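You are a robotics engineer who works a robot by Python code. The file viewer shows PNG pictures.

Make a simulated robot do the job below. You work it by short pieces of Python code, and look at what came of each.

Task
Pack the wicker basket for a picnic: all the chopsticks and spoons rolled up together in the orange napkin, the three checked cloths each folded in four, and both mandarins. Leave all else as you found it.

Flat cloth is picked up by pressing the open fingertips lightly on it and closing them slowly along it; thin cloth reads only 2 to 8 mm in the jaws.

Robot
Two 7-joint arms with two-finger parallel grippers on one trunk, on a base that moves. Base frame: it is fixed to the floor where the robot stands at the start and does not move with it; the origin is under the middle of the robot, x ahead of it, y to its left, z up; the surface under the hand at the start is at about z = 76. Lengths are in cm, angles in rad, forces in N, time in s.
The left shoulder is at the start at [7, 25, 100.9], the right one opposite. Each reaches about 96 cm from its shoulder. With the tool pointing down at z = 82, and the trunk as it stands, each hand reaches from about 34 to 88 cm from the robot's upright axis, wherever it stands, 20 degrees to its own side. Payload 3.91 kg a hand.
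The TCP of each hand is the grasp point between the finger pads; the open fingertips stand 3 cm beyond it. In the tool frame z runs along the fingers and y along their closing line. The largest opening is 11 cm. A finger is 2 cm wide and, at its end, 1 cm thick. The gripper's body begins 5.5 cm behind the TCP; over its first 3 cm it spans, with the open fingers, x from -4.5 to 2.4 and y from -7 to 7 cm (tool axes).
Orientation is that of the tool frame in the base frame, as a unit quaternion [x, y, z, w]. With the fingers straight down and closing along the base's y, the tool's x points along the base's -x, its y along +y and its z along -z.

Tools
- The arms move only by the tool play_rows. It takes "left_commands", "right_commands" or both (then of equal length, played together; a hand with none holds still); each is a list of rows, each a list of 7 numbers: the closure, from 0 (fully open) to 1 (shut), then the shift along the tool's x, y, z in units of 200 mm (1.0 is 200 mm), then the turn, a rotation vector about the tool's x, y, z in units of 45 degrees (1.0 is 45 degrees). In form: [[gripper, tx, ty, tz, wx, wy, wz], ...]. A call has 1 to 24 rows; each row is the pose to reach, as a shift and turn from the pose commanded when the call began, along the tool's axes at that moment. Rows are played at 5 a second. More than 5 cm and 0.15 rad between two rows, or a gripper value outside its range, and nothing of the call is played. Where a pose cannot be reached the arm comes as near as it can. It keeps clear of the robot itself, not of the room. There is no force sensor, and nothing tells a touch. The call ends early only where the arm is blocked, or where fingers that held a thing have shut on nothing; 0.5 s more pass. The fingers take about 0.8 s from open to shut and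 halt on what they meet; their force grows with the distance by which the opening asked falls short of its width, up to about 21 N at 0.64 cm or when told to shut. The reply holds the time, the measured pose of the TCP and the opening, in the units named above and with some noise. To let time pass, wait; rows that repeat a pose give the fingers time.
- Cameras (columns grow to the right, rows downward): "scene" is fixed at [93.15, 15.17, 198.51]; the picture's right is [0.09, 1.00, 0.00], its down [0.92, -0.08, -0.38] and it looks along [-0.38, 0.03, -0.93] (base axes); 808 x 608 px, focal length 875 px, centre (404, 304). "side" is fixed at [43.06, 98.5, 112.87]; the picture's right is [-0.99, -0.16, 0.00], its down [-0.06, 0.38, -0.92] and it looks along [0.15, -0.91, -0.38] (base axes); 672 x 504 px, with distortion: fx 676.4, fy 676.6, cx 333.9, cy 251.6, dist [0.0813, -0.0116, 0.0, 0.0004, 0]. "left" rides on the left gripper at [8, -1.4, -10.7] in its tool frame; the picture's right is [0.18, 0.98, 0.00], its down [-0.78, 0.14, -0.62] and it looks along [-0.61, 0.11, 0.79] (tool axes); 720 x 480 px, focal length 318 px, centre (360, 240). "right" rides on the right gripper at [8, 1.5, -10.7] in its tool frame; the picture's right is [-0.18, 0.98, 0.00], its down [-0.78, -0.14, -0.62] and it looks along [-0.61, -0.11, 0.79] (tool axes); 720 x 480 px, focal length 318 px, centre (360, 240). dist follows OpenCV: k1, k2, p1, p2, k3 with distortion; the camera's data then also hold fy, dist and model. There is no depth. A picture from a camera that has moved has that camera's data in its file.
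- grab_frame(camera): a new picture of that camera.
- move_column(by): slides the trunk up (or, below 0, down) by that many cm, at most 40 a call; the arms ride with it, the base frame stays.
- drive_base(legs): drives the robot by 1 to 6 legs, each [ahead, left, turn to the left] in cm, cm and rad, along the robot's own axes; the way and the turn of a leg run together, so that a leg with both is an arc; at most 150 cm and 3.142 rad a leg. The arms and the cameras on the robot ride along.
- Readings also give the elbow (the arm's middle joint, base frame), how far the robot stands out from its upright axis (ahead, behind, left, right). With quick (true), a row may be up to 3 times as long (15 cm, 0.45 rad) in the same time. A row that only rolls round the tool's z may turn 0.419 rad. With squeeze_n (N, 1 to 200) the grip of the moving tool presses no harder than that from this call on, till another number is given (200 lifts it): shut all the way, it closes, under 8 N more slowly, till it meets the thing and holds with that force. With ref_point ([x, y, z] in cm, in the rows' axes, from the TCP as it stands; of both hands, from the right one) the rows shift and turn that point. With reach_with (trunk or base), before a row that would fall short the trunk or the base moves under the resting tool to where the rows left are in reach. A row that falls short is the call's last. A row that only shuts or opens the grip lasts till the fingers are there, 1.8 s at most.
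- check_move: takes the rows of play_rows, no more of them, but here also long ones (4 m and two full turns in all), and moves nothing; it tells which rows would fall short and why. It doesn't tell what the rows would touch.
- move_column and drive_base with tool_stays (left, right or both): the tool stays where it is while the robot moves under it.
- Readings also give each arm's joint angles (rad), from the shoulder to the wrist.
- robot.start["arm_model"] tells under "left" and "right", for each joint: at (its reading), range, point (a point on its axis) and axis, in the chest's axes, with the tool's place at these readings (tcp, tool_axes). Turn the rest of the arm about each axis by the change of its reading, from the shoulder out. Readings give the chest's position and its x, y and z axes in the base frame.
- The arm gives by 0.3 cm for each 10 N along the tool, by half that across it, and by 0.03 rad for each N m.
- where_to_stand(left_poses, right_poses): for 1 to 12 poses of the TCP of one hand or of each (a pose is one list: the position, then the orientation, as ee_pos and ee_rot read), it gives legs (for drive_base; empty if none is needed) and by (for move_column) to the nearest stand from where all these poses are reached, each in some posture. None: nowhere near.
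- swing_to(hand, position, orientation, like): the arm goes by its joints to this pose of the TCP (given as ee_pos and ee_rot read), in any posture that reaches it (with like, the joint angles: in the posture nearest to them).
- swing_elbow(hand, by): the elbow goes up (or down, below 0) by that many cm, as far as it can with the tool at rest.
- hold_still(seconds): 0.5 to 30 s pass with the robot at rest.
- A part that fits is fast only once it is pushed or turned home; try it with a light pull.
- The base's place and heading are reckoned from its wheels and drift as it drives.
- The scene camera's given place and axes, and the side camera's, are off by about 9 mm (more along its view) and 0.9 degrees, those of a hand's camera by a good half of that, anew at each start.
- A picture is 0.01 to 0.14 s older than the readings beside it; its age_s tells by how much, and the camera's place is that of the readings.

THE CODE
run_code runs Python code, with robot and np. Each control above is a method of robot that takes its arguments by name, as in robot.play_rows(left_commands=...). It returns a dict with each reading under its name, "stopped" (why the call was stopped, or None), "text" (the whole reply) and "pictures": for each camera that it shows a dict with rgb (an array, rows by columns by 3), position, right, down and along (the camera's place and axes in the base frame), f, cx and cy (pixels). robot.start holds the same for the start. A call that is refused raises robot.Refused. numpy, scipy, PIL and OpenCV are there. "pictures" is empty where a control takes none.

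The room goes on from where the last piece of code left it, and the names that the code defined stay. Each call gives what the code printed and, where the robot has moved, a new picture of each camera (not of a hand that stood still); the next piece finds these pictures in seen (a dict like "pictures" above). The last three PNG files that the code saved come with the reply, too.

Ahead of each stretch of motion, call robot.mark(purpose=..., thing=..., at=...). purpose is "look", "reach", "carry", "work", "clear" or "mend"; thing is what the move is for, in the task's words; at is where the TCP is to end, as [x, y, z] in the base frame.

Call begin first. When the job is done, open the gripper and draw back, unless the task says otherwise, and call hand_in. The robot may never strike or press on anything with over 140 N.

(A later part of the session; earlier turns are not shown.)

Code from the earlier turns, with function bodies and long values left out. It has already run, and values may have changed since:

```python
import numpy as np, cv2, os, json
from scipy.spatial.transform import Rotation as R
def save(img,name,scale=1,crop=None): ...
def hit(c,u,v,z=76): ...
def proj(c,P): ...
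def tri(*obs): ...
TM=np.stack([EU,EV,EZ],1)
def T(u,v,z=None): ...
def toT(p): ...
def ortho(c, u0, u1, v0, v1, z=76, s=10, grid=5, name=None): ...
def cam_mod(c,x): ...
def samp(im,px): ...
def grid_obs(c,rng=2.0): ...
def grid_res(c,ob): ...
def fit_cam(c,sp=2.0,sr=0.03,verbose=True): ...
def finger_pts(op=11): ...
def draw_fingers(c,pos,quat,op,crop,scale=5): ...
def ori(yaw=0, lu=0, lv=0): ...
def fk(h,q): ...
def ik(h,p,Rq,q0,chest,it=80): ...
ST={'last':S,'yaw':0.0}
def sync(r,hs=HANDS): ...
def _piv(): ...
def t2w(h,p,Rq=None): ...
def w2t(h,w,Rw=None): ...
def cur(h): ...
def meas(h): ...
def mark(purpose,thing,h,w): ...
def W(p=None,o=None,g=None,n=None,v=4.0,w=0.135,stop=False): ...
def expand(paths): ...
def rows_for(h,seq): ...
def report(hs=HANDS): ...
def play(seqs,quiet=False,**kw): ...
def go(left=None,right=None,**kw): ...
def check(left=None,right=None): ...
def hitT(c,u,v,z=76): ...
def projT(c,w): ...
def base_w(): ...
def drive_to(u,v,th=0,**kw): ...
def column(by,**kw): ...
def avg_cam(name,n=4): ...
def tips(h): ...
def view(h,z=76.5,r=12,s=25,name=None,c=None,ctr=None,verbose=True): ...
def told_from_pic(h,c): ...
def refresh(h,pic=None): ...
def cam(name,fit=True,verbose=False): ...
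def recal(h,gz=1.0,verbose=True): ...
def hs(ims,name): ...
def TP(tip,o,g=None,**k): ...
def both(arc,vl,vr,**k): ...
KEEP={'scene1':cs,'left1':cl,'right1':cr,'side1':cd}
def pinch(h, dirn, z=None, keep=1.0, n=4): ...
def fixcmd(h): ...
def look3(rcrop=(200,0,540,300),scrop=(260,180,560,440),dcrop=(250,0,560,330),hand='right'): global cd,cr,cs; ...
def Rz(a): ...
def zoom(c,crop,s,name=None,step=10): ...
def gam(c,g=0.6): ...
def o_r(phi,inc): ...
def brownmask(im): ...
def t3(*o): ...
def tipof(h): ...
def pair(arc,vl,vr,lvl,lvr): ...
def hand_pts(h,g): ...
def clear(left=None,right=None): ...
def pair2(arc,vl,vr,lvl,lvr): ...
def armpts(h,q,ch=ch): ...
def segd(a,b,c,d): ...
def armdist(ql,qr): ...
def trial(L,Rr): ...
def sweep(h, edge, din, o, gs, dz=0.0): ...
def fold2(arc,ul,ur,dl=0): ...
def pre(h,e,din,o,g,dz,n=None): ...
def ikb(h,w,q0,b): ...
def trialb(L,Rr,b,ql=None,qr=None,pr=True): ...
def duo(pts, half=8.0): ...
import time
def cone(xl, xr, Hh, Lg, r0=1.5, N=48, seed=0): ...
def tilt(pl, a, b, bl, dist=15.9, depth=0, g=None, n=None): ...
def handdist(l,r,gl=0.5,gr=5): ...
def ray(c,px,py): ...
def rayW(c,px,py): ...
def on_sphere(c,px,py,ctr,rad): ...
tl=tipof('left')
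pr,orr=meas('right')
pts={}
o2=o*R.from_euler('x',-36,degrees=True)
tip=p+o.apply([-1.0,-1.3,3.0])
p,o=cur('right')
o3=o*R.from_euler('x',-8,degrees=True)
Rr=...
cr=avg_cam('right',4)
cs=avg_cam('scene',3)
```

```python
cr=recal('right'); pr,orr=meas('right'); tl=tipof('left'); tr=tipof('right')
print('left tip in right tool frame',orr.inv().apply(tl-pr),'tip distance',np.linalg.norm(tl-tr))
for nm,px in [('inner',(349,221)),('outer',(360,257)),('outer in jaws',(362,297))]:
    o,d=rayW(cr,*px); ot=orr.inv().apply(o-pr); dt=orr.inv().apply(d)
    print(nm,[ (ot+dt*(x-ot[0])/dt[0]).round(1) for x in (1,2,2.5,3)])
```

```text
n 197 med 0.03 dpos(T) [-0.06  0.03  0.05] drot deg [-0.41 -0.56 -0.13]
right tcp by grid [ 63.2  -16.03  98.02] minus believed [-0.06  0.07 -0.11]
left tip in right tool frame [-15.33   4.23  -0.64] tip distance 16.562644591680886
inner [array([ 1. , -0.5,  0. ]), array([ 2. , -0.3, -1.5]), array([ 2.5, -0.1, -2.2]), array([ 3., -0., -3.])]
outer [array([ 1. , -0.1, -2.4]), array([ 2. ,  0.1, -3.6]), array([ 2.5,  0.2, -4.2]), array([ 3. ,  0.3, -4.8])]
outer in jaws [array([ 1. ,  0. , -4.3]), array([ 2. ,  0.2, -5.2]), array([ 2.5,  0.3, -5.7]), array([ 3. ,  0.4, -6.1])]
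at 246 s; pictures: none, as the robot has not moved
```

```python
for z in (20,28,35): print(z,'base centre px',proj(cs,TM@np.array([2,-18.4,z])).round(0),'column foot',hitT(cs,184,256,z),hitT(cs,259,220,z),'rim',hitT(cs,103,268,z),hitT(cs,250,148,z))
p_,c_,M_=armpts('right',np.array(ST['last']['right_joint angles']))
print('upper',np.linalg.norm(p_[3]-p_[1]),'fore',np.linalg.norm(p_[5]-p_[3]),'hand',np.linalg.norm(c_-p_[5]),p_[1])
def lay(pts,vl=-49.7,vr=-65.6):
    L=[];Rr=[]
    for ul,zl,ll,ur,zr,lr,n in [p[:7] for p in pts]:
        L.append(TP([ul,vl,zl],ori(-90,ll),n=n)); Rr.append(TP([ur,vr,zr],ori(90,lr),n=n))
    return L,Rr
L,Rr=lay([(65,107,15,64,103.4,15,2),(63.8,91,15,63,87.4,15,2),(71,86.5,18,68.4,84,20,2),(75,78.4,18,71.5,78.3,22,2),(79,79,8,77,79,12,2)])
for b in [(13,-27,-17),(11,-29,-15),(10,-30,-16),(12,-25,-20)]:
    print(b); trialb(L,Rr,b,ql=np.array([2.0,.17,-1.87,1.39,2.1,-1.48,-.29]),qr=np.array([1.8,.63,-1.48,1.54,1.75,-1.79,-.79]))
clear(L[1:],Rr[1:])
```

```text
20 base centre px [238. 270.] column foot [ -7.27 -27.52  20.  ] [-7.08 -8.79 20.  ] rim [-13.59 -44.58  20.  ] [-25.53  -2.21  20.  ]
28 base centre px [231. 255.] column foot [ -2.81 -27.4   28.  ] [-2.63 -9.51 28.  ] rim [ -8.85 -43.7   28.  ] [-20.26  -3.22  28.  ]
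35 base centre px [225. 240.] column foot [  1.09 -27.29  35.  ] [  1.26 -10.14  35.  ] rim [ -4.7  -42.92  35.  ] [-15.64  -4.11  35.  ]
upper 40.04682428496686 fore 37.05462273511879 hand 19.000004587943728 [  8.67 -43.61 112.9 ]
(13, -27, -17)
   [ 66. -50. 110.] eL 0.0 eR 0.0 d 15.9 q2,q4 L [0.13 1.28] R [0.6  1.47] elb [ 65. -13. 124.] [ 37. -83. 125.]
   [ 65. -50.  94.] eL 0.0 eR 0.0 d 15.9 q2,q4 L [0.16 1.4 ] R [0.65 1.55] elb [ 66. -13. 114.] [ 37. -84. 114.]
   [ 72. -50.  89.] eL 0.0 eR 0.0 d 15.9 q2,q4 L [0.11 1.1 ] R [0.47 1.22] elb [ 66. -15. 110.] [ 42. -80. 112.]
   [ 76. -50.  81.] eL 0.0 eR 0.0 d 16.0 q2,q4 L [0.03 0.84] R [0.35 0.97] elb [ 64. -18. 104.] [ 45. -75. 107.]
   [ 79. -50.  82.] eL 0.0 eR 0.0 d 15.9 q2,q4 L [0.03 0.85] R [0.3  0.87] elb [ 64. -18. 105.] [ 46. -74. 107.]
(11, -29, -15)
   [ 66. -50. 110.] eL 0.0 eR 0.0 d 15.9 q2,q4 L [0.12 1.24] R [0.59 1.44] elb [ 62. -14. 124.] [ 37. -83. 124.]
   [ 65. -50.  94.] eL 0.0 eR 0.0 d 15.9 q2,q4 L [0.15 1.36] R [0.63 1.52] elb [ 64. -13. 114.] [ 38. -85. 114.]
   [ 72. -50.  89.] eL 0.0 eR 0.0 d 15.9 q2,q4 L [0.09 1.04] R [0.46 1.19] elb [ 63. -16. 110.] [ 43. -80. 112.]
   [ 76. -50.  81.] eL 0.0 eR 0.0 d 16.0 q2,q4 L [-0.01  0.75] R [0.33 0.92] elb [ 61. -19. 105.] [ 45. -76. 107.]
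   [ 79. -50.  82.] eL 0.0 eR 0.0 d 15.9 q2,q4 L [-0.01  0.75] R [0.28 0.82] elb [ 61. -19. 105.] [ 46. -74. 107.]
(10, -30, -16)
   [ 66. -50. 110.] eL 0.0 eR 0.0 d 15.9 q2,q4 L [0.17 1.25] R [0.52 1.39] elb [ 62. -14. 124.] [ 37. -83. 124.]
   [ 65. -50.  94.] eL 0.0 eR 0.0 d 15.9 q2,q4 L [0.2  1.38] R [0.57 1.47] elb [ 63. -13. 114.] [ 38. -85. 114.]
   [ 72. -50.  89.] eL 0.0 eR 0.0 d 15.9 q2,q4 L [0.13 1.05] R [0.39 1.12] elb [ 63. -16. 110.] [ 42. -80. 111.]
   [ 76. -50.  81.] eL 0.0 eR 0.0 d 16.0 q2,q4 L [0.03 0.77] R [0.25 0.83] elb [ 61. -20. 105.] [ 45. -75. 107.]
   [ 79. -50.  82.] eL 0.0 eR 0.0 d 15.9 q2,q4 L [0.04 0.77] R [0.2  0.72] elb [ 61. -19. 105.] [ 46. -73. 106.]
(12, -25, -20)
   [ 66. -50. 110.] eL 0.0 eR 0.0 d 15.9 q2,q4 L [0.15 1.24] R [0.52 1.35] elb [ 64. -13. 124.] [ 35. -80. 125.]
   [ 65. -50.  94.] eL 0.0 eR 0.0 d 15.9 q2,q4 L [0.18 1.36] R [0.57 1.43] elb [ 66. -13. 113.] [ 36. -82. 114.]
   [ 72. -50.  89.] eL 0.0 eR 0.0 d 15.9 q2,q4 L [0.13 1.06] R [0.38 1.08] elb [ 65. -15. 110.] [ 41. -76. 112.]
   [ 76. -50.  81.] eL 0.0 eR 0.0 d 16.0 q2,q4 L [0.04 0.79] R [0.23 0.78] elb [ 64. -18. 104.] [ 44. -71. 107.]
   [ 79. -50.  82.] eL 0.0 eR 0.0 d 15.9 q2,q4 L [0.04 0.8 ] R [0.17 0.66] elb [ 64. -18. 105.] [ 45. -69. 106.]
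left tips over table 2.1 body 8.4 mandarin 18.2 basket 1.7
right tips over table 1.9 body 7.6 mandarin 13.4 basket 2.1
at 246 s; pictures: none, as the robot has not moved
```

```python
from scipy.spatial.transform import Slerp
def blend(tl1,tr1,ol1,or1,fs,dist,ns):
    tl0,tr0=tipof('left'),tipof('right'); ol0,or0=cur('left')[1],cur('right')[1]
    d0=(tr0-tl0)/np.linalg.norm(tr0-tl0); d1=(np.array(tr1)-tl1); d1=d1/np.linalg.norm(d1)
    ax=np.cross(d0,d1); an=np.arctan2(np.linalg.norm(ax),d0@d1); ax/=np.linalg.norm(ax)
    sl=Slerp([0,1],R.concatenate([ol0,ol1])); sr=Slerp([0,1],R.concatenate([or0,or1])); L=[];Rr=[]
    for f,n in zip(fs,ns):
        a=tl0+(np.array(tl1)-tl0)*f; d=R.from_rotvec(ax*an*f).apply(d0)
        L.append(TP(a,sl(f),n=n)); Rr.append(TP(a+d*dist,sr(f),n=n))
    return L,Rr
L,Rr=blend([61.3,-26.3,108],[65.8,-41.6,104.4],Rz(20)*ori(-90,10),Rz(20)*ori(90,10),[.12,.3,.5,.7,.88,1],16.3,[2,2,2,2,2,2])
check(L,Rr); clear(L,Rr); trialb(L,Rr,(2,-18.4,0)); print([round(handdist(l,r,.5,.5),1) for l,r in zip(L,Rr)])
```

```text
12 rows: every row is in reach
left tips over table 31.8 body 39.2 mandarin 28.8 basket 25.5
right tips over table 19.7 body 17.4 mandarin 13.2 basket 11.7
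   [ 61. -15. 115.] eL 0.0 eR 0.0 d 22.0 q2,q4 L [0.08 1.28] R [0.21 0.92] elb [ 43.   8. 135.] [ 48. -50. 104.]
   [ 61. -18. 114.] eL 0.0 eR 0.0 d 20.6 q2,q4 L [0.08 1.25] R [0.34 1.03] elb [ 44.   8. 133.] [ 47. -55. 109.]
   [ 61. -20. 113.] eL 0.0 eR 0.0 d 18.9 q2,q4 L [0.08 1.22] R [0.45 1.14] elb [ 45.   8. 131.] [ 46. -59. 114.]
   [ 61. -22. 113.] eL 0.0 eR 0.0 d 17.5 q2,q4 L [0.08 1.19] R [0.52 1.24] elb [ 46.   7. 129.] [ 44. -62. 119.]
   [ 62. -25. 112.] eL 0.0 eR 0.0 d 16.5 q2,q4 L [0.07 1.18] R [0.57 1.33] elb [ 47.   7. 126.] [ 42. -64. 122.]
   [ 62. -26. 111.] eL 0.0 eR 0.0 d 15.9 q2,q4 L [0.07 1.18] R [0.59 1.38] elb [ 47.   7. 125.] [ 41. -64. 124.]
[np.float64(10.6), np.float64(10.6), np.float64(9.1), np.float64(8.0), np.float64(5.9), np.float64(4.5)]
at 246 s; pictures: scene, side
```

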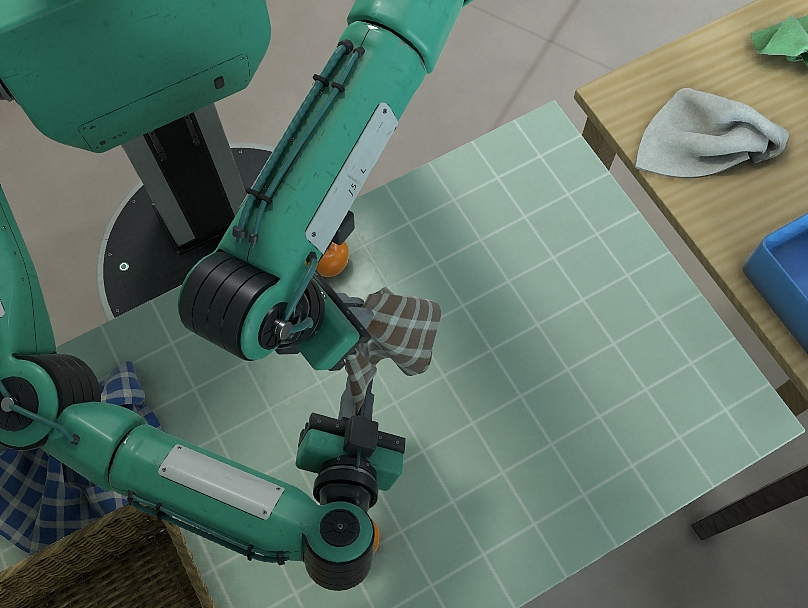

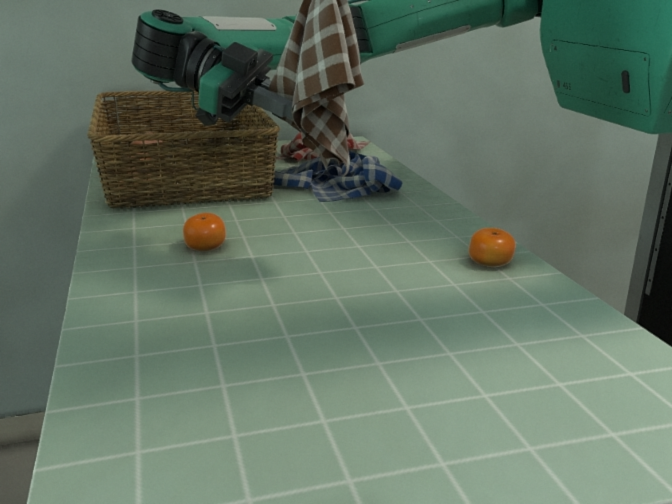

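```python
r=go(L,Rr); time.sleep(.5)
cl=recal('left'); cr=recal('right'); cd=avg_cam('side',4); cs=avg_cam('scene',3)
print(tipof('left'),tipof('right'),np.linalg.norm(tipof('left')-tipof('right')))
hs([zoom(gam(cl,.8),(270,30,470,260),3,step=20),zoom(gam(cr,.8),(270,50,470,280),3,step=20)],'b.png')
zoom(gam(cd,.8),(200,0,350,180),6,'a.png',step=10);
```

```text
t 249.5 rows 12
left at [ 61.67 -26.1  111.02] err [-0.12  0.03  0.07] rot err 0.004 open 0.4 q [ 2.08  0.05 -1.92  1.22  2.32 -1.52 -0.18]
right at [ 66.31 -41.42 107.3 ] err [ 0.03 -0.04 -0.06] rot err 0.002 open 0.49 q [ 1.85  0.59 -1.66  1.39  1.86 -1.84 -1.11]
n 217 med 0.05 dpos(T) [-0.08 -0.18 -0.22] drot deg [-0.03  0.16  0.07]
left tcp by grid [ 61.56 -26.39 110.79] minus believed [-0.1  -0.18 -0.22]
n 241 med 0.03 dpos(T) [ 0.02 -0.21  0.65] drot deg [-0.63 -0.67  0.08]
right tcp by grid [ 66.32 -41.6  107.85] minus believed [ 0.14 -0.33  0.53]
[ 61.2  -26.48 107.78] [ 65.93 -41.89 104.94] 16.36423668259459
at 250 s; pictures: scene, right, left, side, b.png, a.png
```

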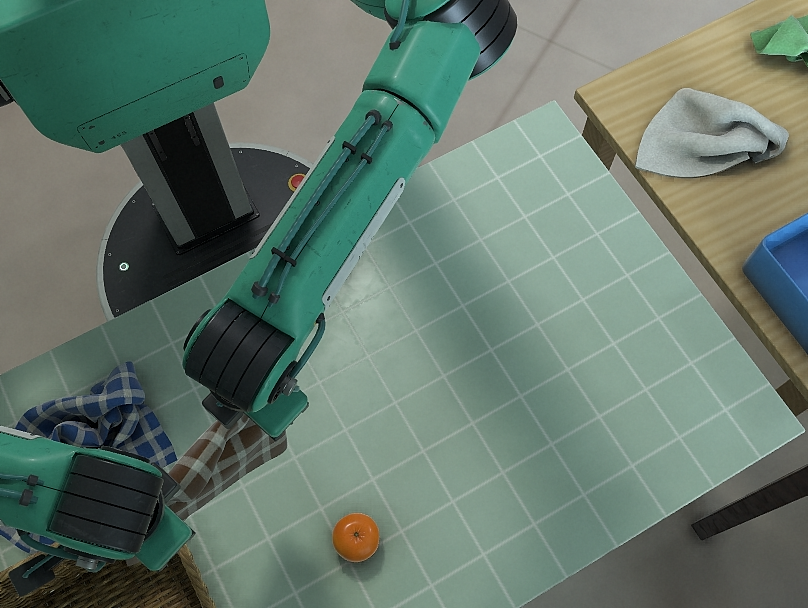

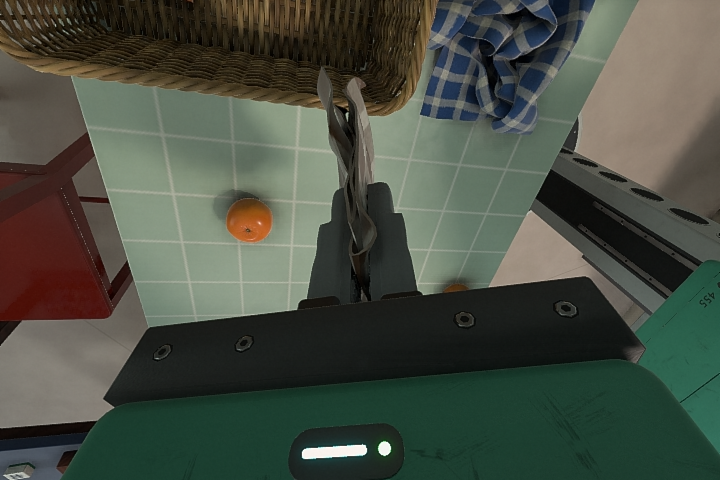

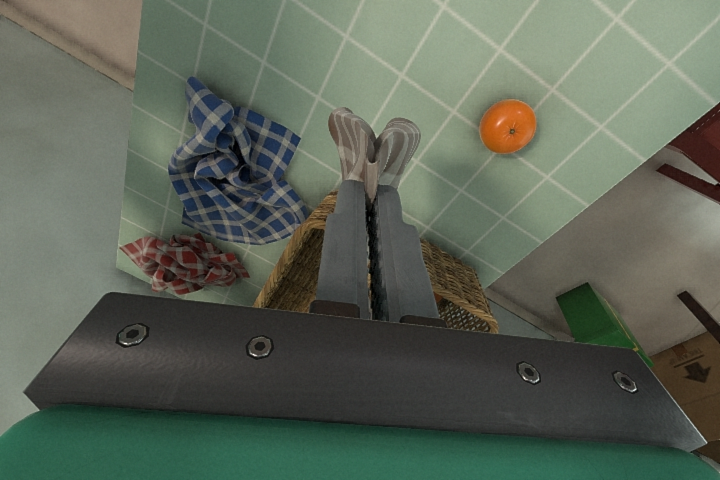

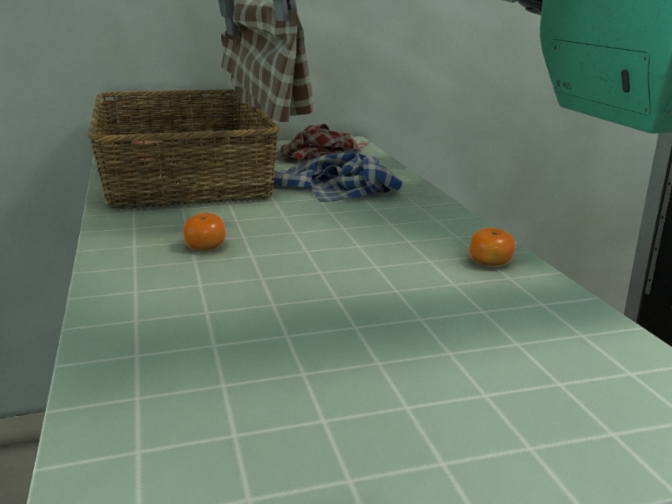

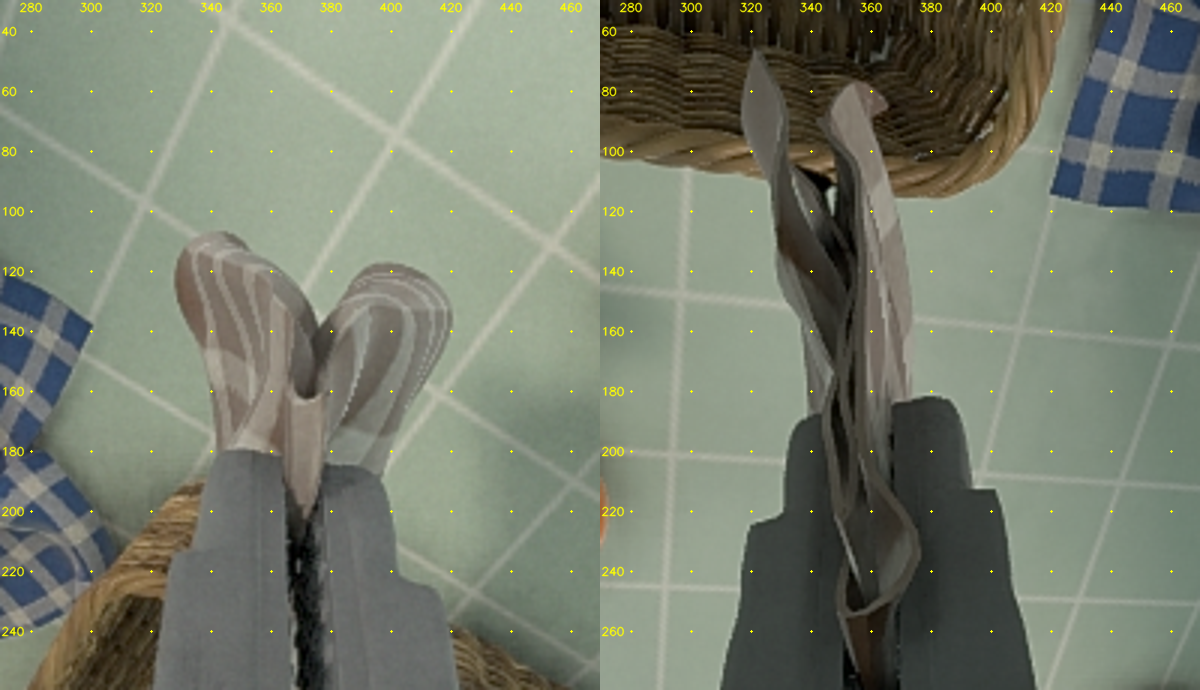

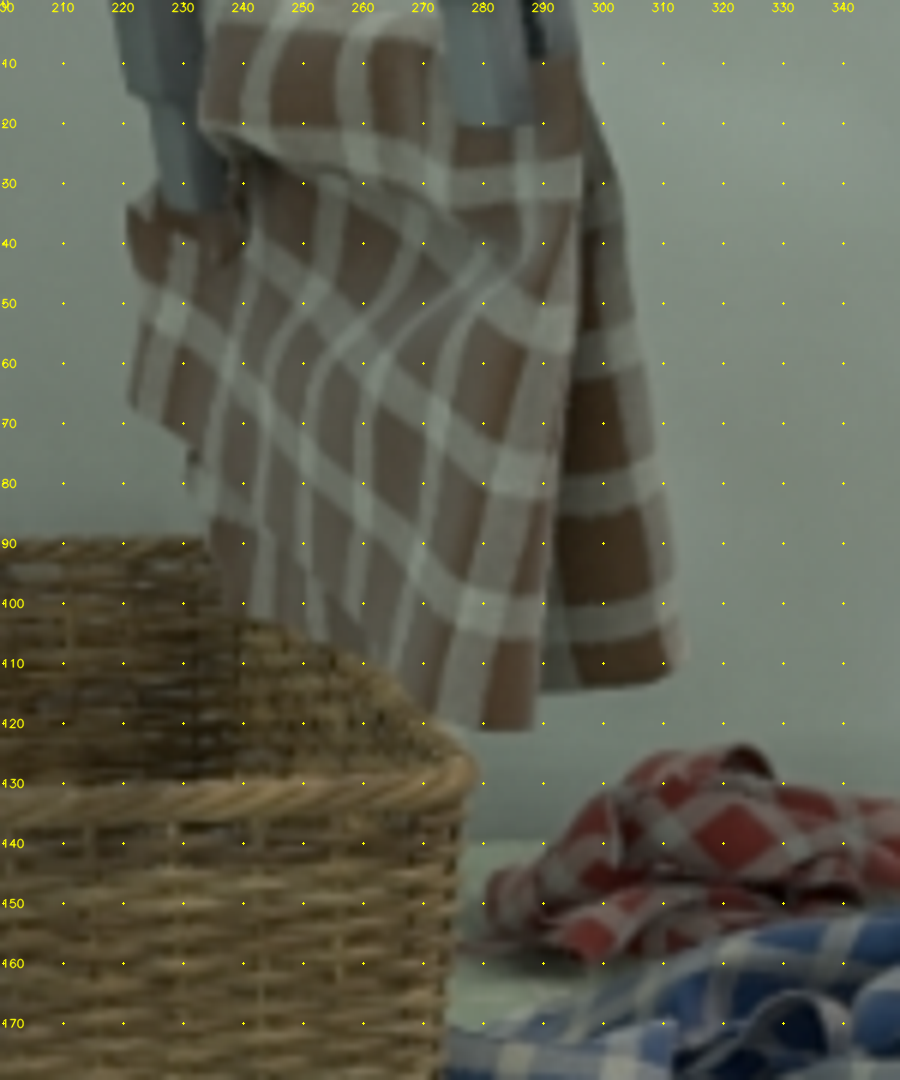

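```python
KEEP['cl_red']=cl
def P2(l,r,yaw,ll,lr,n,g=None): return TP(l,Rz(yaw)*ori(-90,ll),g,n=n),TP(r,Rz(yaw)*ori(90,lr),g,n=n)
ps=[P2([55.5,-15,103],[58,-30.6,100],10,6,6,4),P2([49.5,-5,97],[49.7,-20.8,94],1,4,4,4),P2([49,-3.2,94],[48.7,-19,91],0,5,5,2),P2([51.5,-3,90.5],[50.3,-18.8,87.6],0,8,8,2),
    P2([57.5,-3,85.5],[55.2,-18.8,83.3],0,16,16,2),P2([62,-3,80.7],[58.8,-18.8,79.7],0,22,22,2),P2([63.5,-3,78.4],[60.2,-18.8,78.2],0,24,24,2),
    P2([64,-3,78.6],[60.7,-18.8,78.4],0,22,22,2,2.4),P2([66.5,-3,81.5],[65,-18.5,82],0,15,15,2,2.8),P2([63,-3,88],[62,-20,88.5],0,5,5,2,2.8)]
L=[p[0] for p in ps]; Rr=[p[1] for p in ps]
check(L,Rr); clear(L,Rr); trialb(L,Rr,(2,-18.4,0))
```

```text
25 rows: every row is in reach
left tips over table 1.8 body 7.4 mandarin 15.3 basket 26.3
right tips over table 1.6 body 7.2 mandarin 4.0 basket 14.0
   [ 56. -15. 106.] eL 0.0 eR 0.0 d 15.8 q2,q4 L [0.4  1.68] R [0.55 1.7 ] elb [ 45.  20. 124.] [ 43. -63. 122.]
   [ 50.  -5. 100.] eL 0.0 eR 0.0 d 15.8 q2,q4 L [0.69 2.03] R [0.4 1.9] elb [ 40.  30. 121.] [ 46. -57. 119.]
   [49. -3. 97.] eL 0.0 eR 0.0 d 15.8 q2,q4 L [0.74 2.06] R [0.35 1.89] elb [ 39.  32. 118.] [ 47. -56. 117.]
   [52. -3. 93.] eL 0.0 eR 0.0 d 15.8 q2,q4 L [0.71 1.95] R [0.34 1.8 ] elb [ 40.  31. 116.] [ 47. -55. 114.]
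   [58. -3. 88.] eL 0.0 eR 0.0 d 15.9 q2,q4 L [0.6  1.63] R [0.28 1.52] elb [ 43.  27. 112.] [ 48. -53. 110.]
   [63. -3. 83.] eL 0.0 eR 0.0 d 16.0 q2,q4 L [0.48 1.33] R [0.21 1.27] elb [ 45.  23. 109.] [ 48. -50. 107.]
   [65. -3. 81.] eL 0.0 eR 0.0 d 16.1 q2,q4 L [0.43 1.2 ] R [0.17 1.16] elb [ 46.  21. 107.] [ 48. -48. 105.]
   [65. -3. 81.] eL 0.0 eR 0.0 d 16.1 q2,q4 L [0.43 1.22] R [0.18 1.17] elb [ 46.  21. 107.] [ 48. -49. 106.]
   [67. -3. 84.] eL 0.0 eR 0.0 d 15.6 q2,q4 L [0.45 1.25] R [0.15 1.12] elb [ 46.  22. 109.] [ 49. -48. 108.]
   [63. -3. 91.] eL 0.0 eR 0.0 d 17.0 q2,q4 L [0.59 1.59] R [0.29 1.47] elb [ 43.  27. 113.] [ 48. -53. 114.]
at 250 s; pictures: scene, side
```

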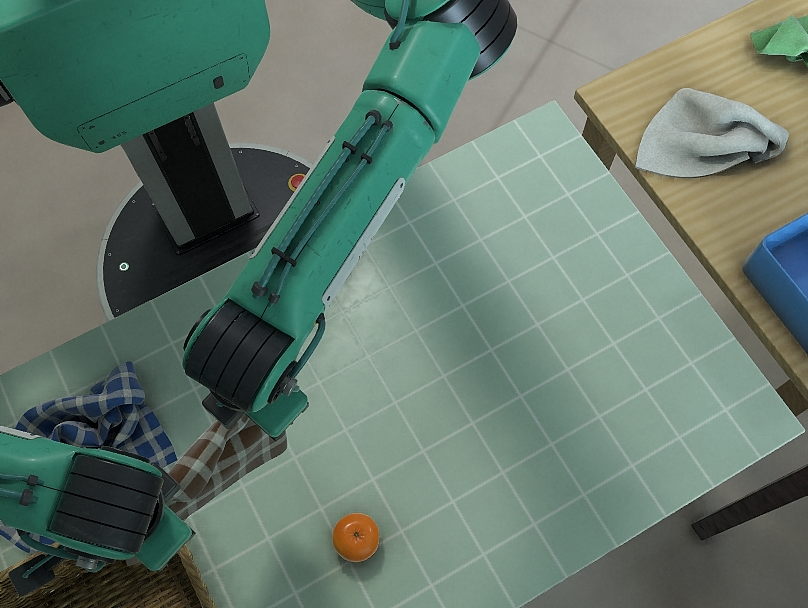

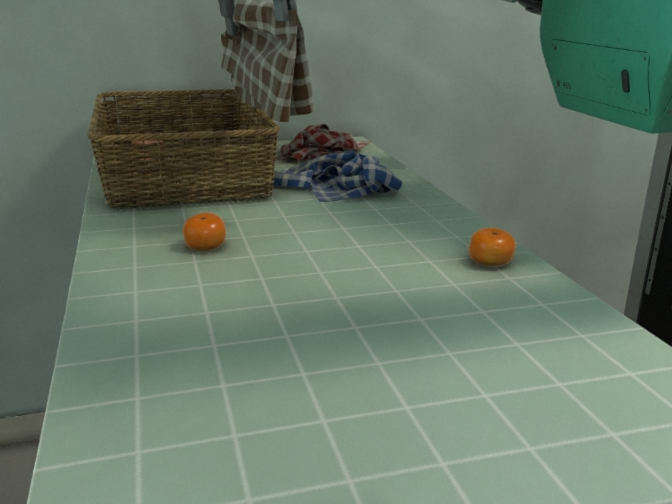

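```python
ps[-1]=P2([62,-4,88],[61,-26,89.5],0,5,5,2,2.6); ps.append(P2([58,-5,89],[56,-34,90],0,0,0,2,2.6))
L=[p[0] for p in ps]; Rr=[p[1] for p in ps]
mark('mend','brown checked cloth','right',[61.5,-18.8,81])
r=go(L,Rr); time.sleep(.3)
cl=recal('left'); cr=recal('right'); cd=avg_cam('side',4); cs=avg_cam('scene',4)
hs([ortho(cs,42,72,-26,4,z=76.6,s=22,grid=2),ortho(cr,42,72,-26,4,z=76.6,s=22,grid=2)],'o.png')
save(cd['rgb'],'a.png',4,(230,200,500,340))
```

```text
t 258.0 rows 29
left at [57.86 -4.96 92.07] err [-0.14  0.04  0.07] rot err 0.002 open 2.57 q [ 2.    0.54 -2.16  1.85  1.85 -1.14 -0.43]
right at [ 55.96 -34.07  92.98] err [-0.04 -0.07 -0.02] rot err 0.006 open 2.61 q [ 1.72  0.67 -1.78  1.92  1.64 -1.42 -0.35]
n 168 med 0.04 dpos(T) [-0.04  0.36 -0.23] drot deg [-0.02  0.46 -0.1 ]
left tcp by grid [57.73 -4.71 91.85] minus believed [-0.13  0.35 -0.25]
n 201 med 0.04 dpos(T) [-0.26  0.39 -0.15] drot deg [-0.57 -0.78  0.15]
right tcp by grid [ 55.79 -33.62  92.79] minus believed [-0.13  0.28 -0.21]
at 258 s; pictures: scene, right, left, side, o.png, a.png
```

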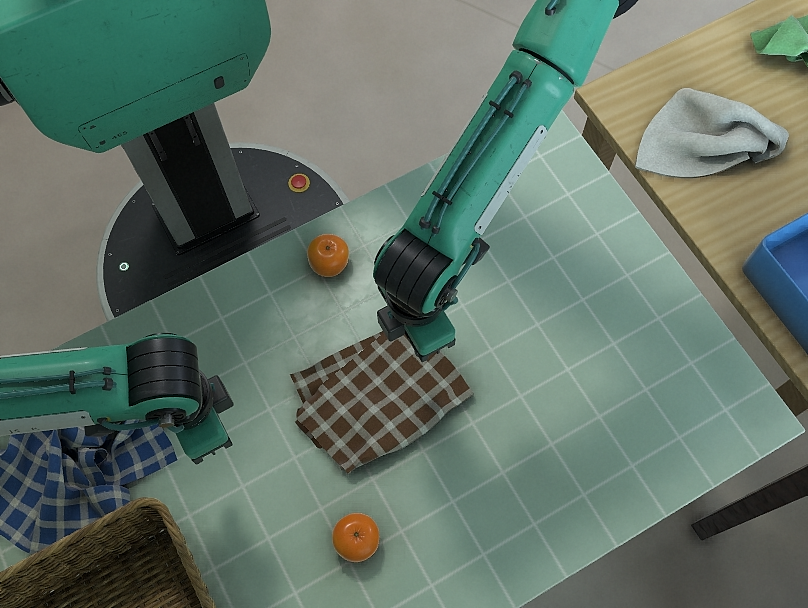

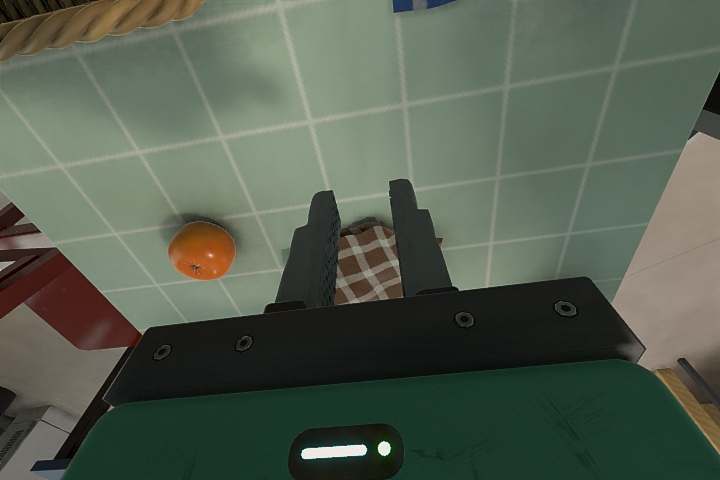

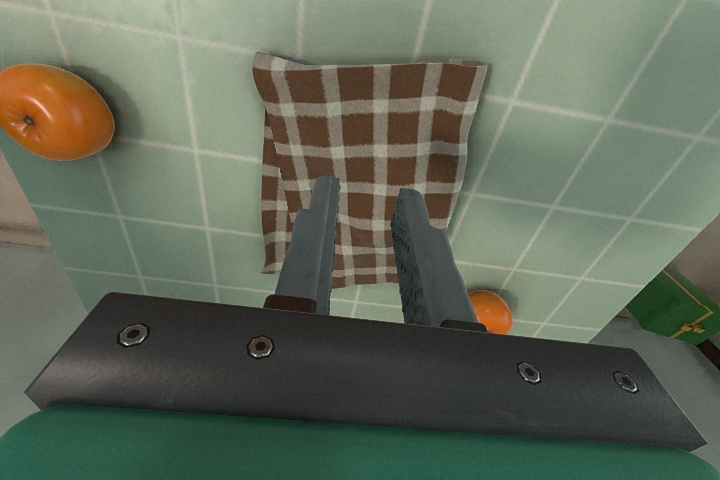

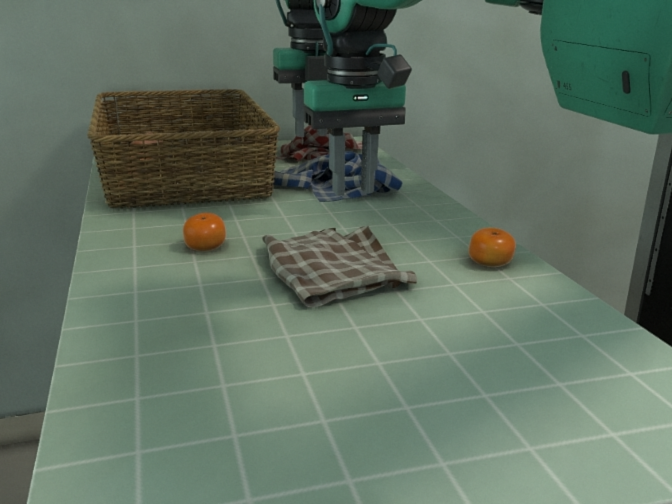

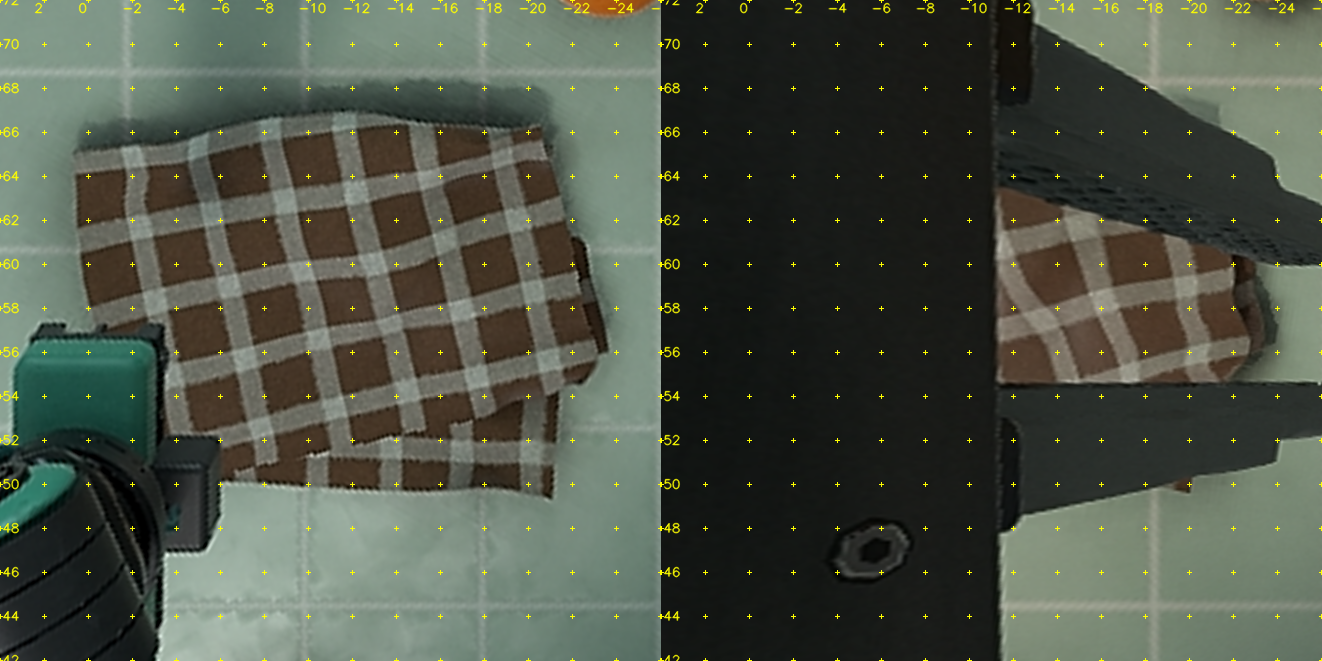

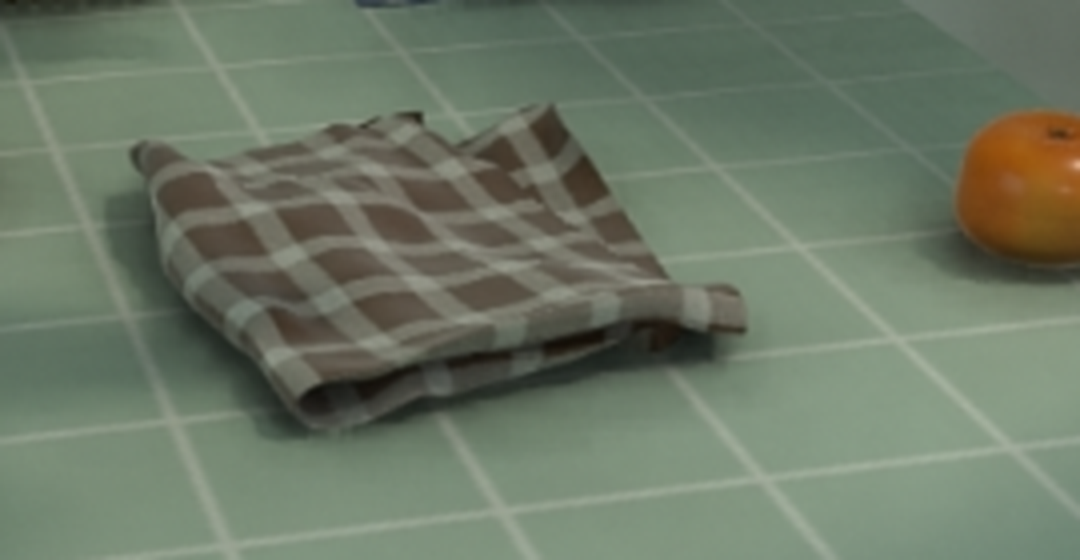

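```python
L=[TP([53.5,-13,87],ori(-45,0,-1),2.8),TP([50.5,-20.1,81],ori(0,0,-2),2.8)]
Rr=[TP([54,-40,91],ori(45,0,-3),2.8),TP([52,-42,91],ori(0,0,-5),2.8)]
check(L,Rr); clear(L,Rr); trialb(L,Rr,(2,-18.4,0)); print([round(handdist(l,r,3,3),1) for l,r in zip(L,Rr)])
mark('mend','brown checked cloth','left',[50.5,-20.2,79.1])
r=go(L,Rr)
cl=recal('left'); 
hs([view('left',c=cl,z=76.3,r=6,s=50),zoom(gam(cl,.8),(270,60,470,260),3,step=20)],'o.png')
```

```text
12 rows: every row is in reach
left tips over table 4.9 body 13.3 mandarin 14.7 basket 17.3
right tips over table 14.0 body 22.4 mandarin 19.6 basket 4.4
   [ 54. -13.  90.] eL 0.0 eR 0.0 d 27.3 q2,q4 L [0.46 1.87] R [0.89 2.  ] elb [ 46.  22. 114.] [ 36. -73. 114.]
   [ 50. -20.  84.] eL 0.0 eR 0.0 d 22.1 q2,q4 L [0.28 1.81] R [0.98 2.06] elb [ 48.  15. 110.] [ 33. -76. 113.]
[np.float64(14.2), np.float64(9.5)]
t 261.0 rows 12
left at [ 50.42 -20.14  84.01] err [-0.08  0.07  0.01] rot err 0.005 open 2.87 q [ 1.93  0.09 -2.23  1.83  1.83 -0.94  1.53]
right at [ 52.02 -42.36  93.93] err [ 0.02 -0.1  -0.06] rot err 0.004 open 2.9 q [ 1.78  0.95 -1.82  2.07  1.68 -1.37  1.09]
n 107 med 0.05 dpos(T) [-0.28 -0.23 -0.09] drot deg [-0.05 -0.22 -0.13]
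left tcp by grid [ 50.13 -20.35  83.93] minus believed [-0.24 -0.25 -0.07]
at 261 s; pictures: scene, right, left, side, o.png
```

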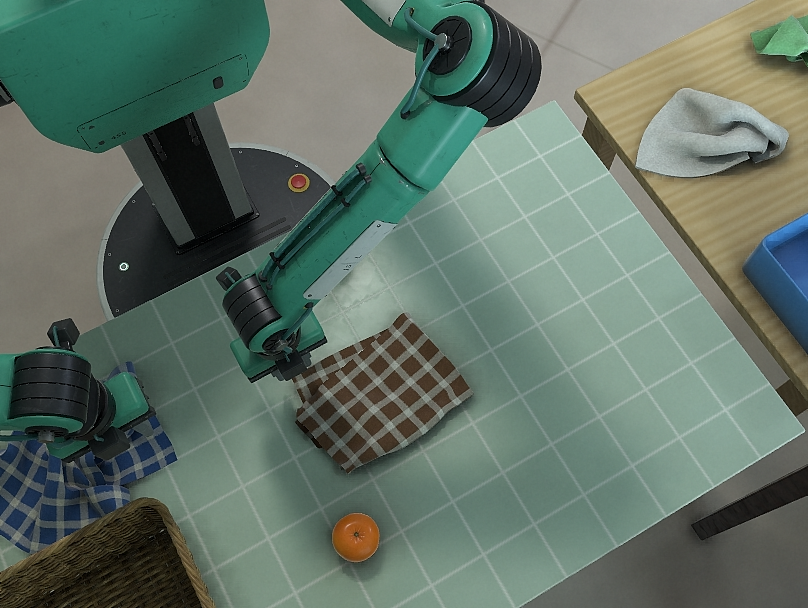

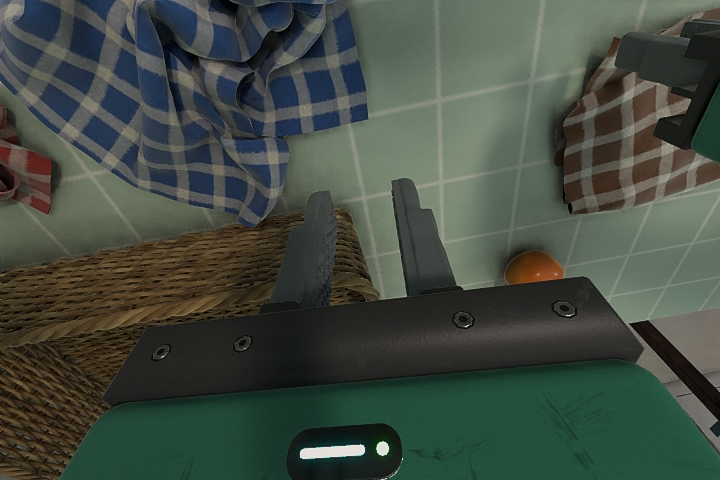

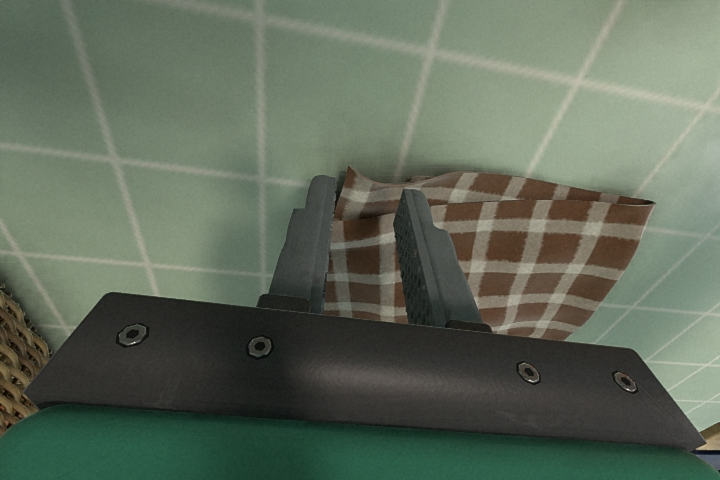

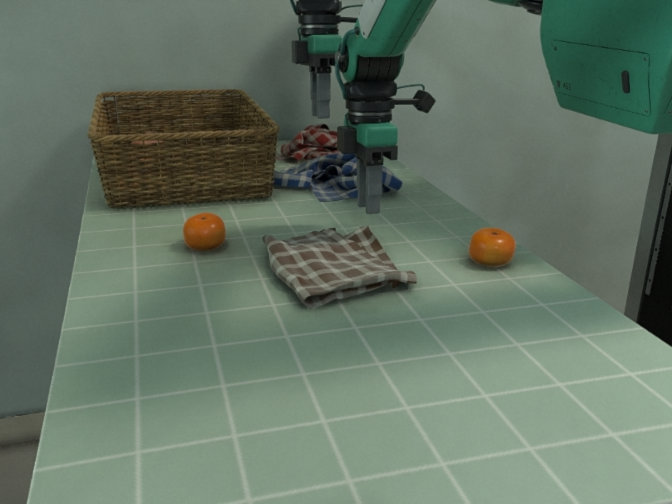

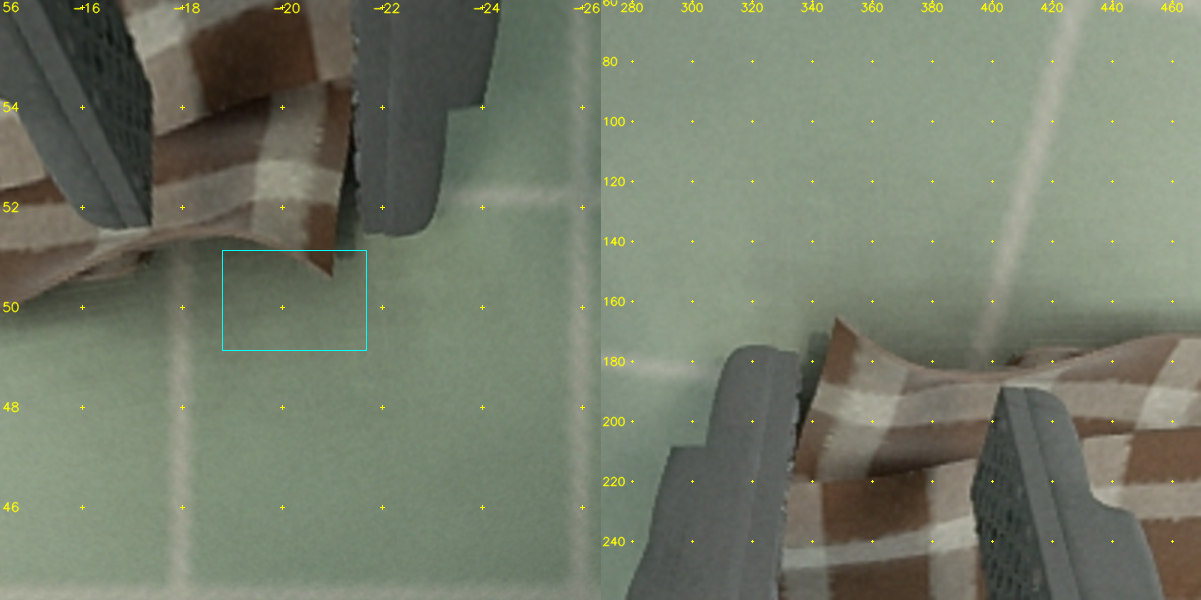

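```python
cr=recal('right'); cr['rgb']=avg_cam('right',5)['rgb']; cl['rgb']=avg_cam('left',5)['rgb']; KEEP['cr_blue']=cr
print(t3((cl,348,165),(cd,368,226)), t3((cl,348,165),(cs,290.5,374.5)), t3((cs,290.5,374.5),(cd,368,226)))
hs([zoom(gam(cl,.6),(330,150,450,240),6,step=10),zoom(gam(cr,.6),(540,20,660,160),6,step=10)[:540]],'o.png')
```

```text
n 125 med 0.04 dpos(T) [-0.03  0.03  0.01] drot deg [-0.45 -0.21  0.2 ]
right tcp by grid [ 52.06 -42.33  94.  ] minus believed [ 0.01 -0.03  0.04]
(array([ 49.84, -21.11,  77.89]), [0.03, 0.03]) (array([ 49.91, -21.06,  77.77]), [0.05, 0.05]) (array([ 49.9 , -21.01,  77.9 ]), [0.05, 0.05])
at 261 s; pictures: o.png
```

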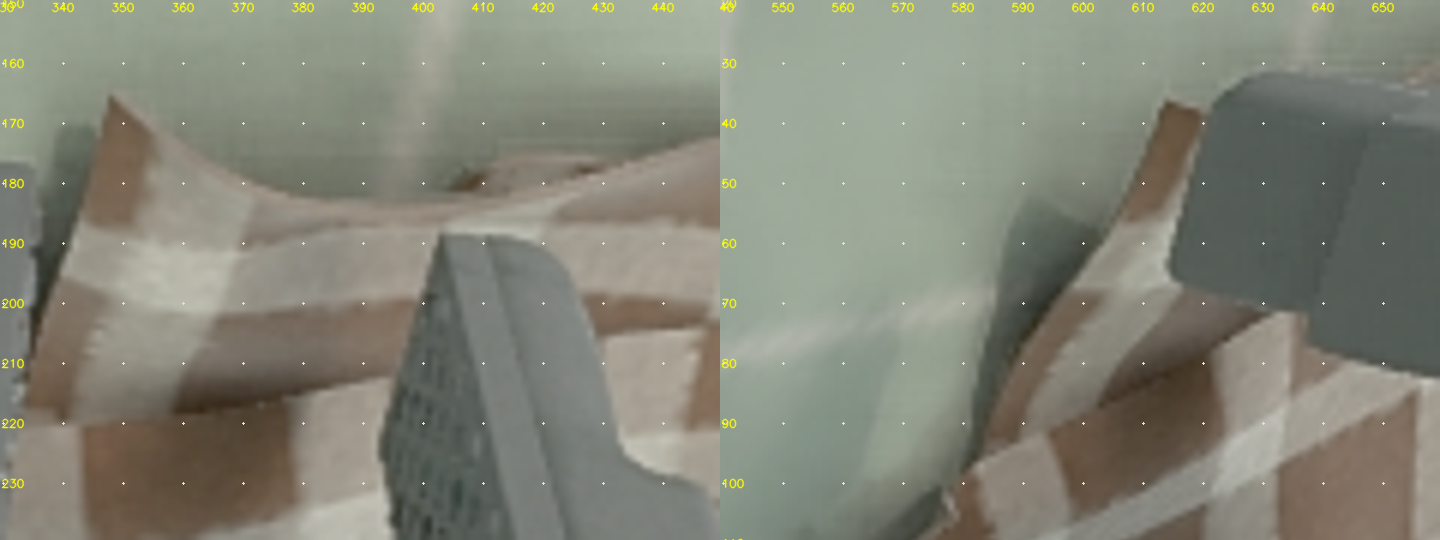

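```python
o=ori(0,0,-2); e=np.array([50.6,-18.85,76.08])
L=sweep('left',e,(0,1),o,[(2.87,None)],2.2)+sweep('left',e,(0,1),o,[(2.87,2),(0.6,4),(0,1),(0,1)])
r=go(L,None)
cl=cam('left'); zoom(gam(cl,.7),(280,110,460,260),5,'b.png',step=20);
```

```text
t 263.3 rows 9
left at [ 50.52 -19.36  79.35] err [-0.08 -0.18  0.28] rot err 0.008 open 0.2 q [ 1.82  0.12 -2.24  1.8   1.69 -0.93  1.57]
at 263 s; pictures: scene, left, side, b.png
```

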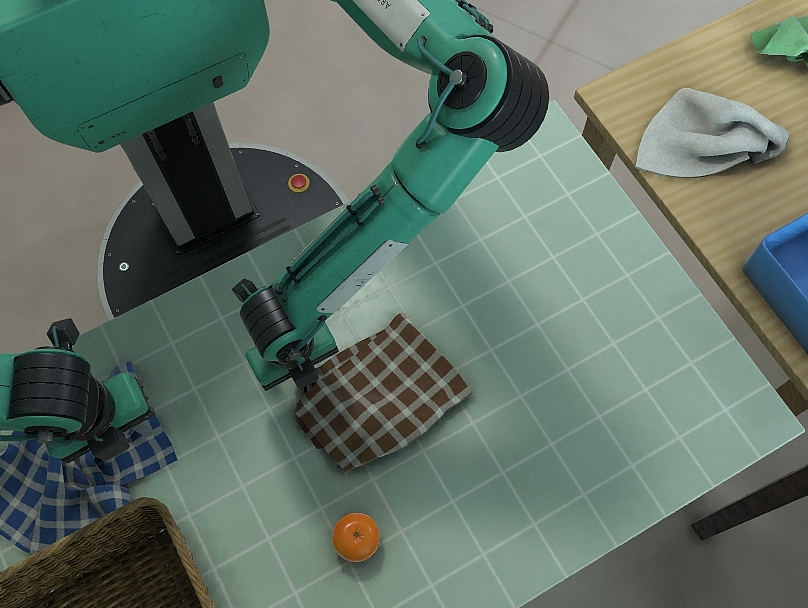

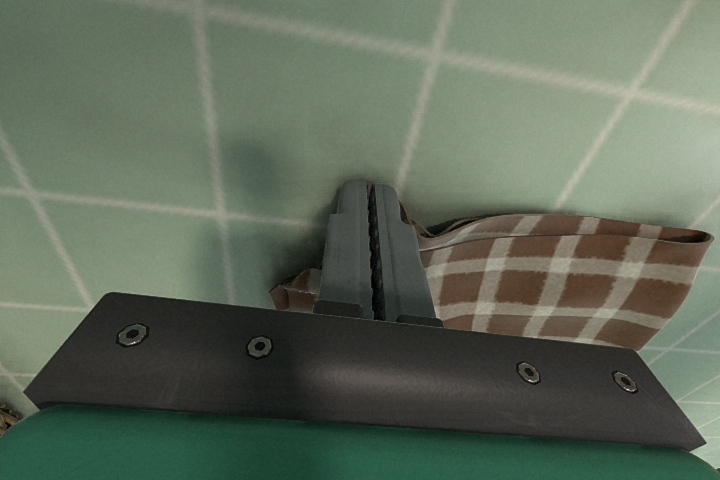

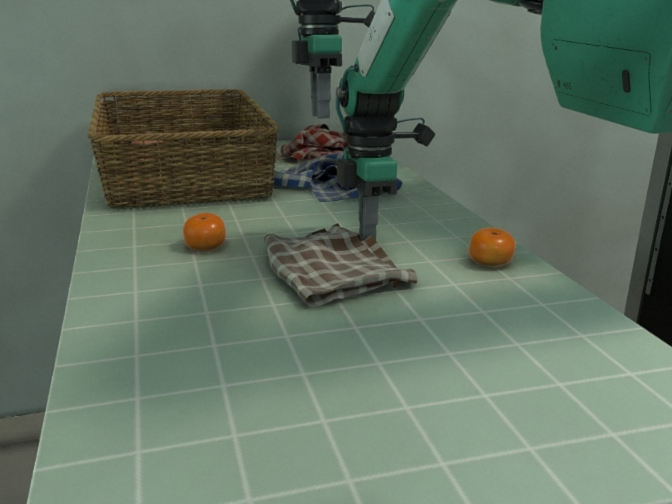

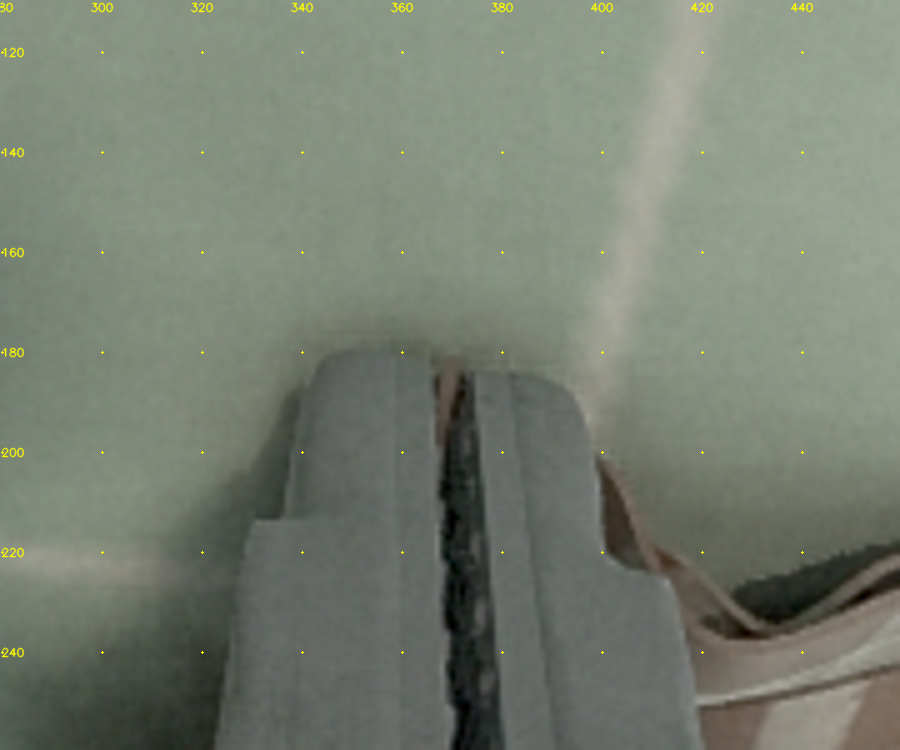

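```python
L=[TP([51.8,-18.8,80],ori(-8,0,0),n=2),TP([56.5,-17,86],ori(-35,3,0),n=3),TP([63,-14.5,88.5],ori(-65,6,0),n=4),TP([69.5,-11.5,87],ori(-90,10,0),n=4)]
Rr=[W(),TP([51.5,-39,90],ori(0,0,-5)),TP([51,-31,88],ori(0,0,-4)),TP([51,-21.5,83],ori(0,0,-2))]
check(L,Rr); clear(L,Rr); trialb(L[1:],Rr[1:],(2,-18.4,0)); print([round(handdist(l,r,.3,3),1) for l,r in zip(L[1:],Rr[1:])])
r=go(L,Rr)
cr=recal('right'); cl=cam('left')
hs([view('right',c=cr,z=76.3,r=7.5,s=40),zoom(gam(cr,.8),(270,60,470,260),3,step=20)],'o.png')
cd=avg_cam('side',4); save(cd['rgb'],'a.png',4,(200,150,470,340))
```

```text
14 rows: every row is in reach
left tips over table 2.0 body 10.4 mandarin 11.4 basket 18.4
right tips over table 6.9 body 15.3 mandarin 16.4 basket 6.2
   [ 57. -17.  89.] eL 0.0 eR 0.0 d 23.6 q2,q4 L [0.35 1.69] R [0.91 2.08] elb [ 47.  18. 113.] [ 35. -74. 113.]
   [ 63. -14.  91.] eL 0.0 eR 0.0 d 21.6 q2,q4 L [0.34 1.46] R [0.71 2.05] elb [ 47.  18. 114.] [ 41. -68. 113.]
   [ 70. -12.  90.] eL 0.0 eR 0.0 d 22.8 q2,q4 L [0.27 1.14] R [0.43 1.91] elb [ 48.  15. 112.] [ 46. -59. 110.]
[np.float64(9.2), np.float64(7.5), np.float64(10.7)]
t 267.3 rows 14
left at [ 69.98 -11.45  90.03] err [-0.04  0.05  0.08] rot err 0.007 open 0.2 q [ 1.71  0.26 -1.94  1.16  1.96 -1.44 -0.74]
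right at [ 51.04 -21.61  85.97] err [ 0.04 -0.   -0.03] rot err 0.005 open 2.9 q [ 1.64  0.39 -1.85  1.92  1.54 -1.27  1.51]
n 113 med 0.05 dpos(T) [-0.11  0.53 -0.16] drot deg [-0.04 -0.16  0.21]
right tcp by grid [ 50.99 -21.03  85.86] minus believed [-0.08  0.55 -0.13]
at 267 s; pictures: scene, right, left, side, o.png, a.png
```

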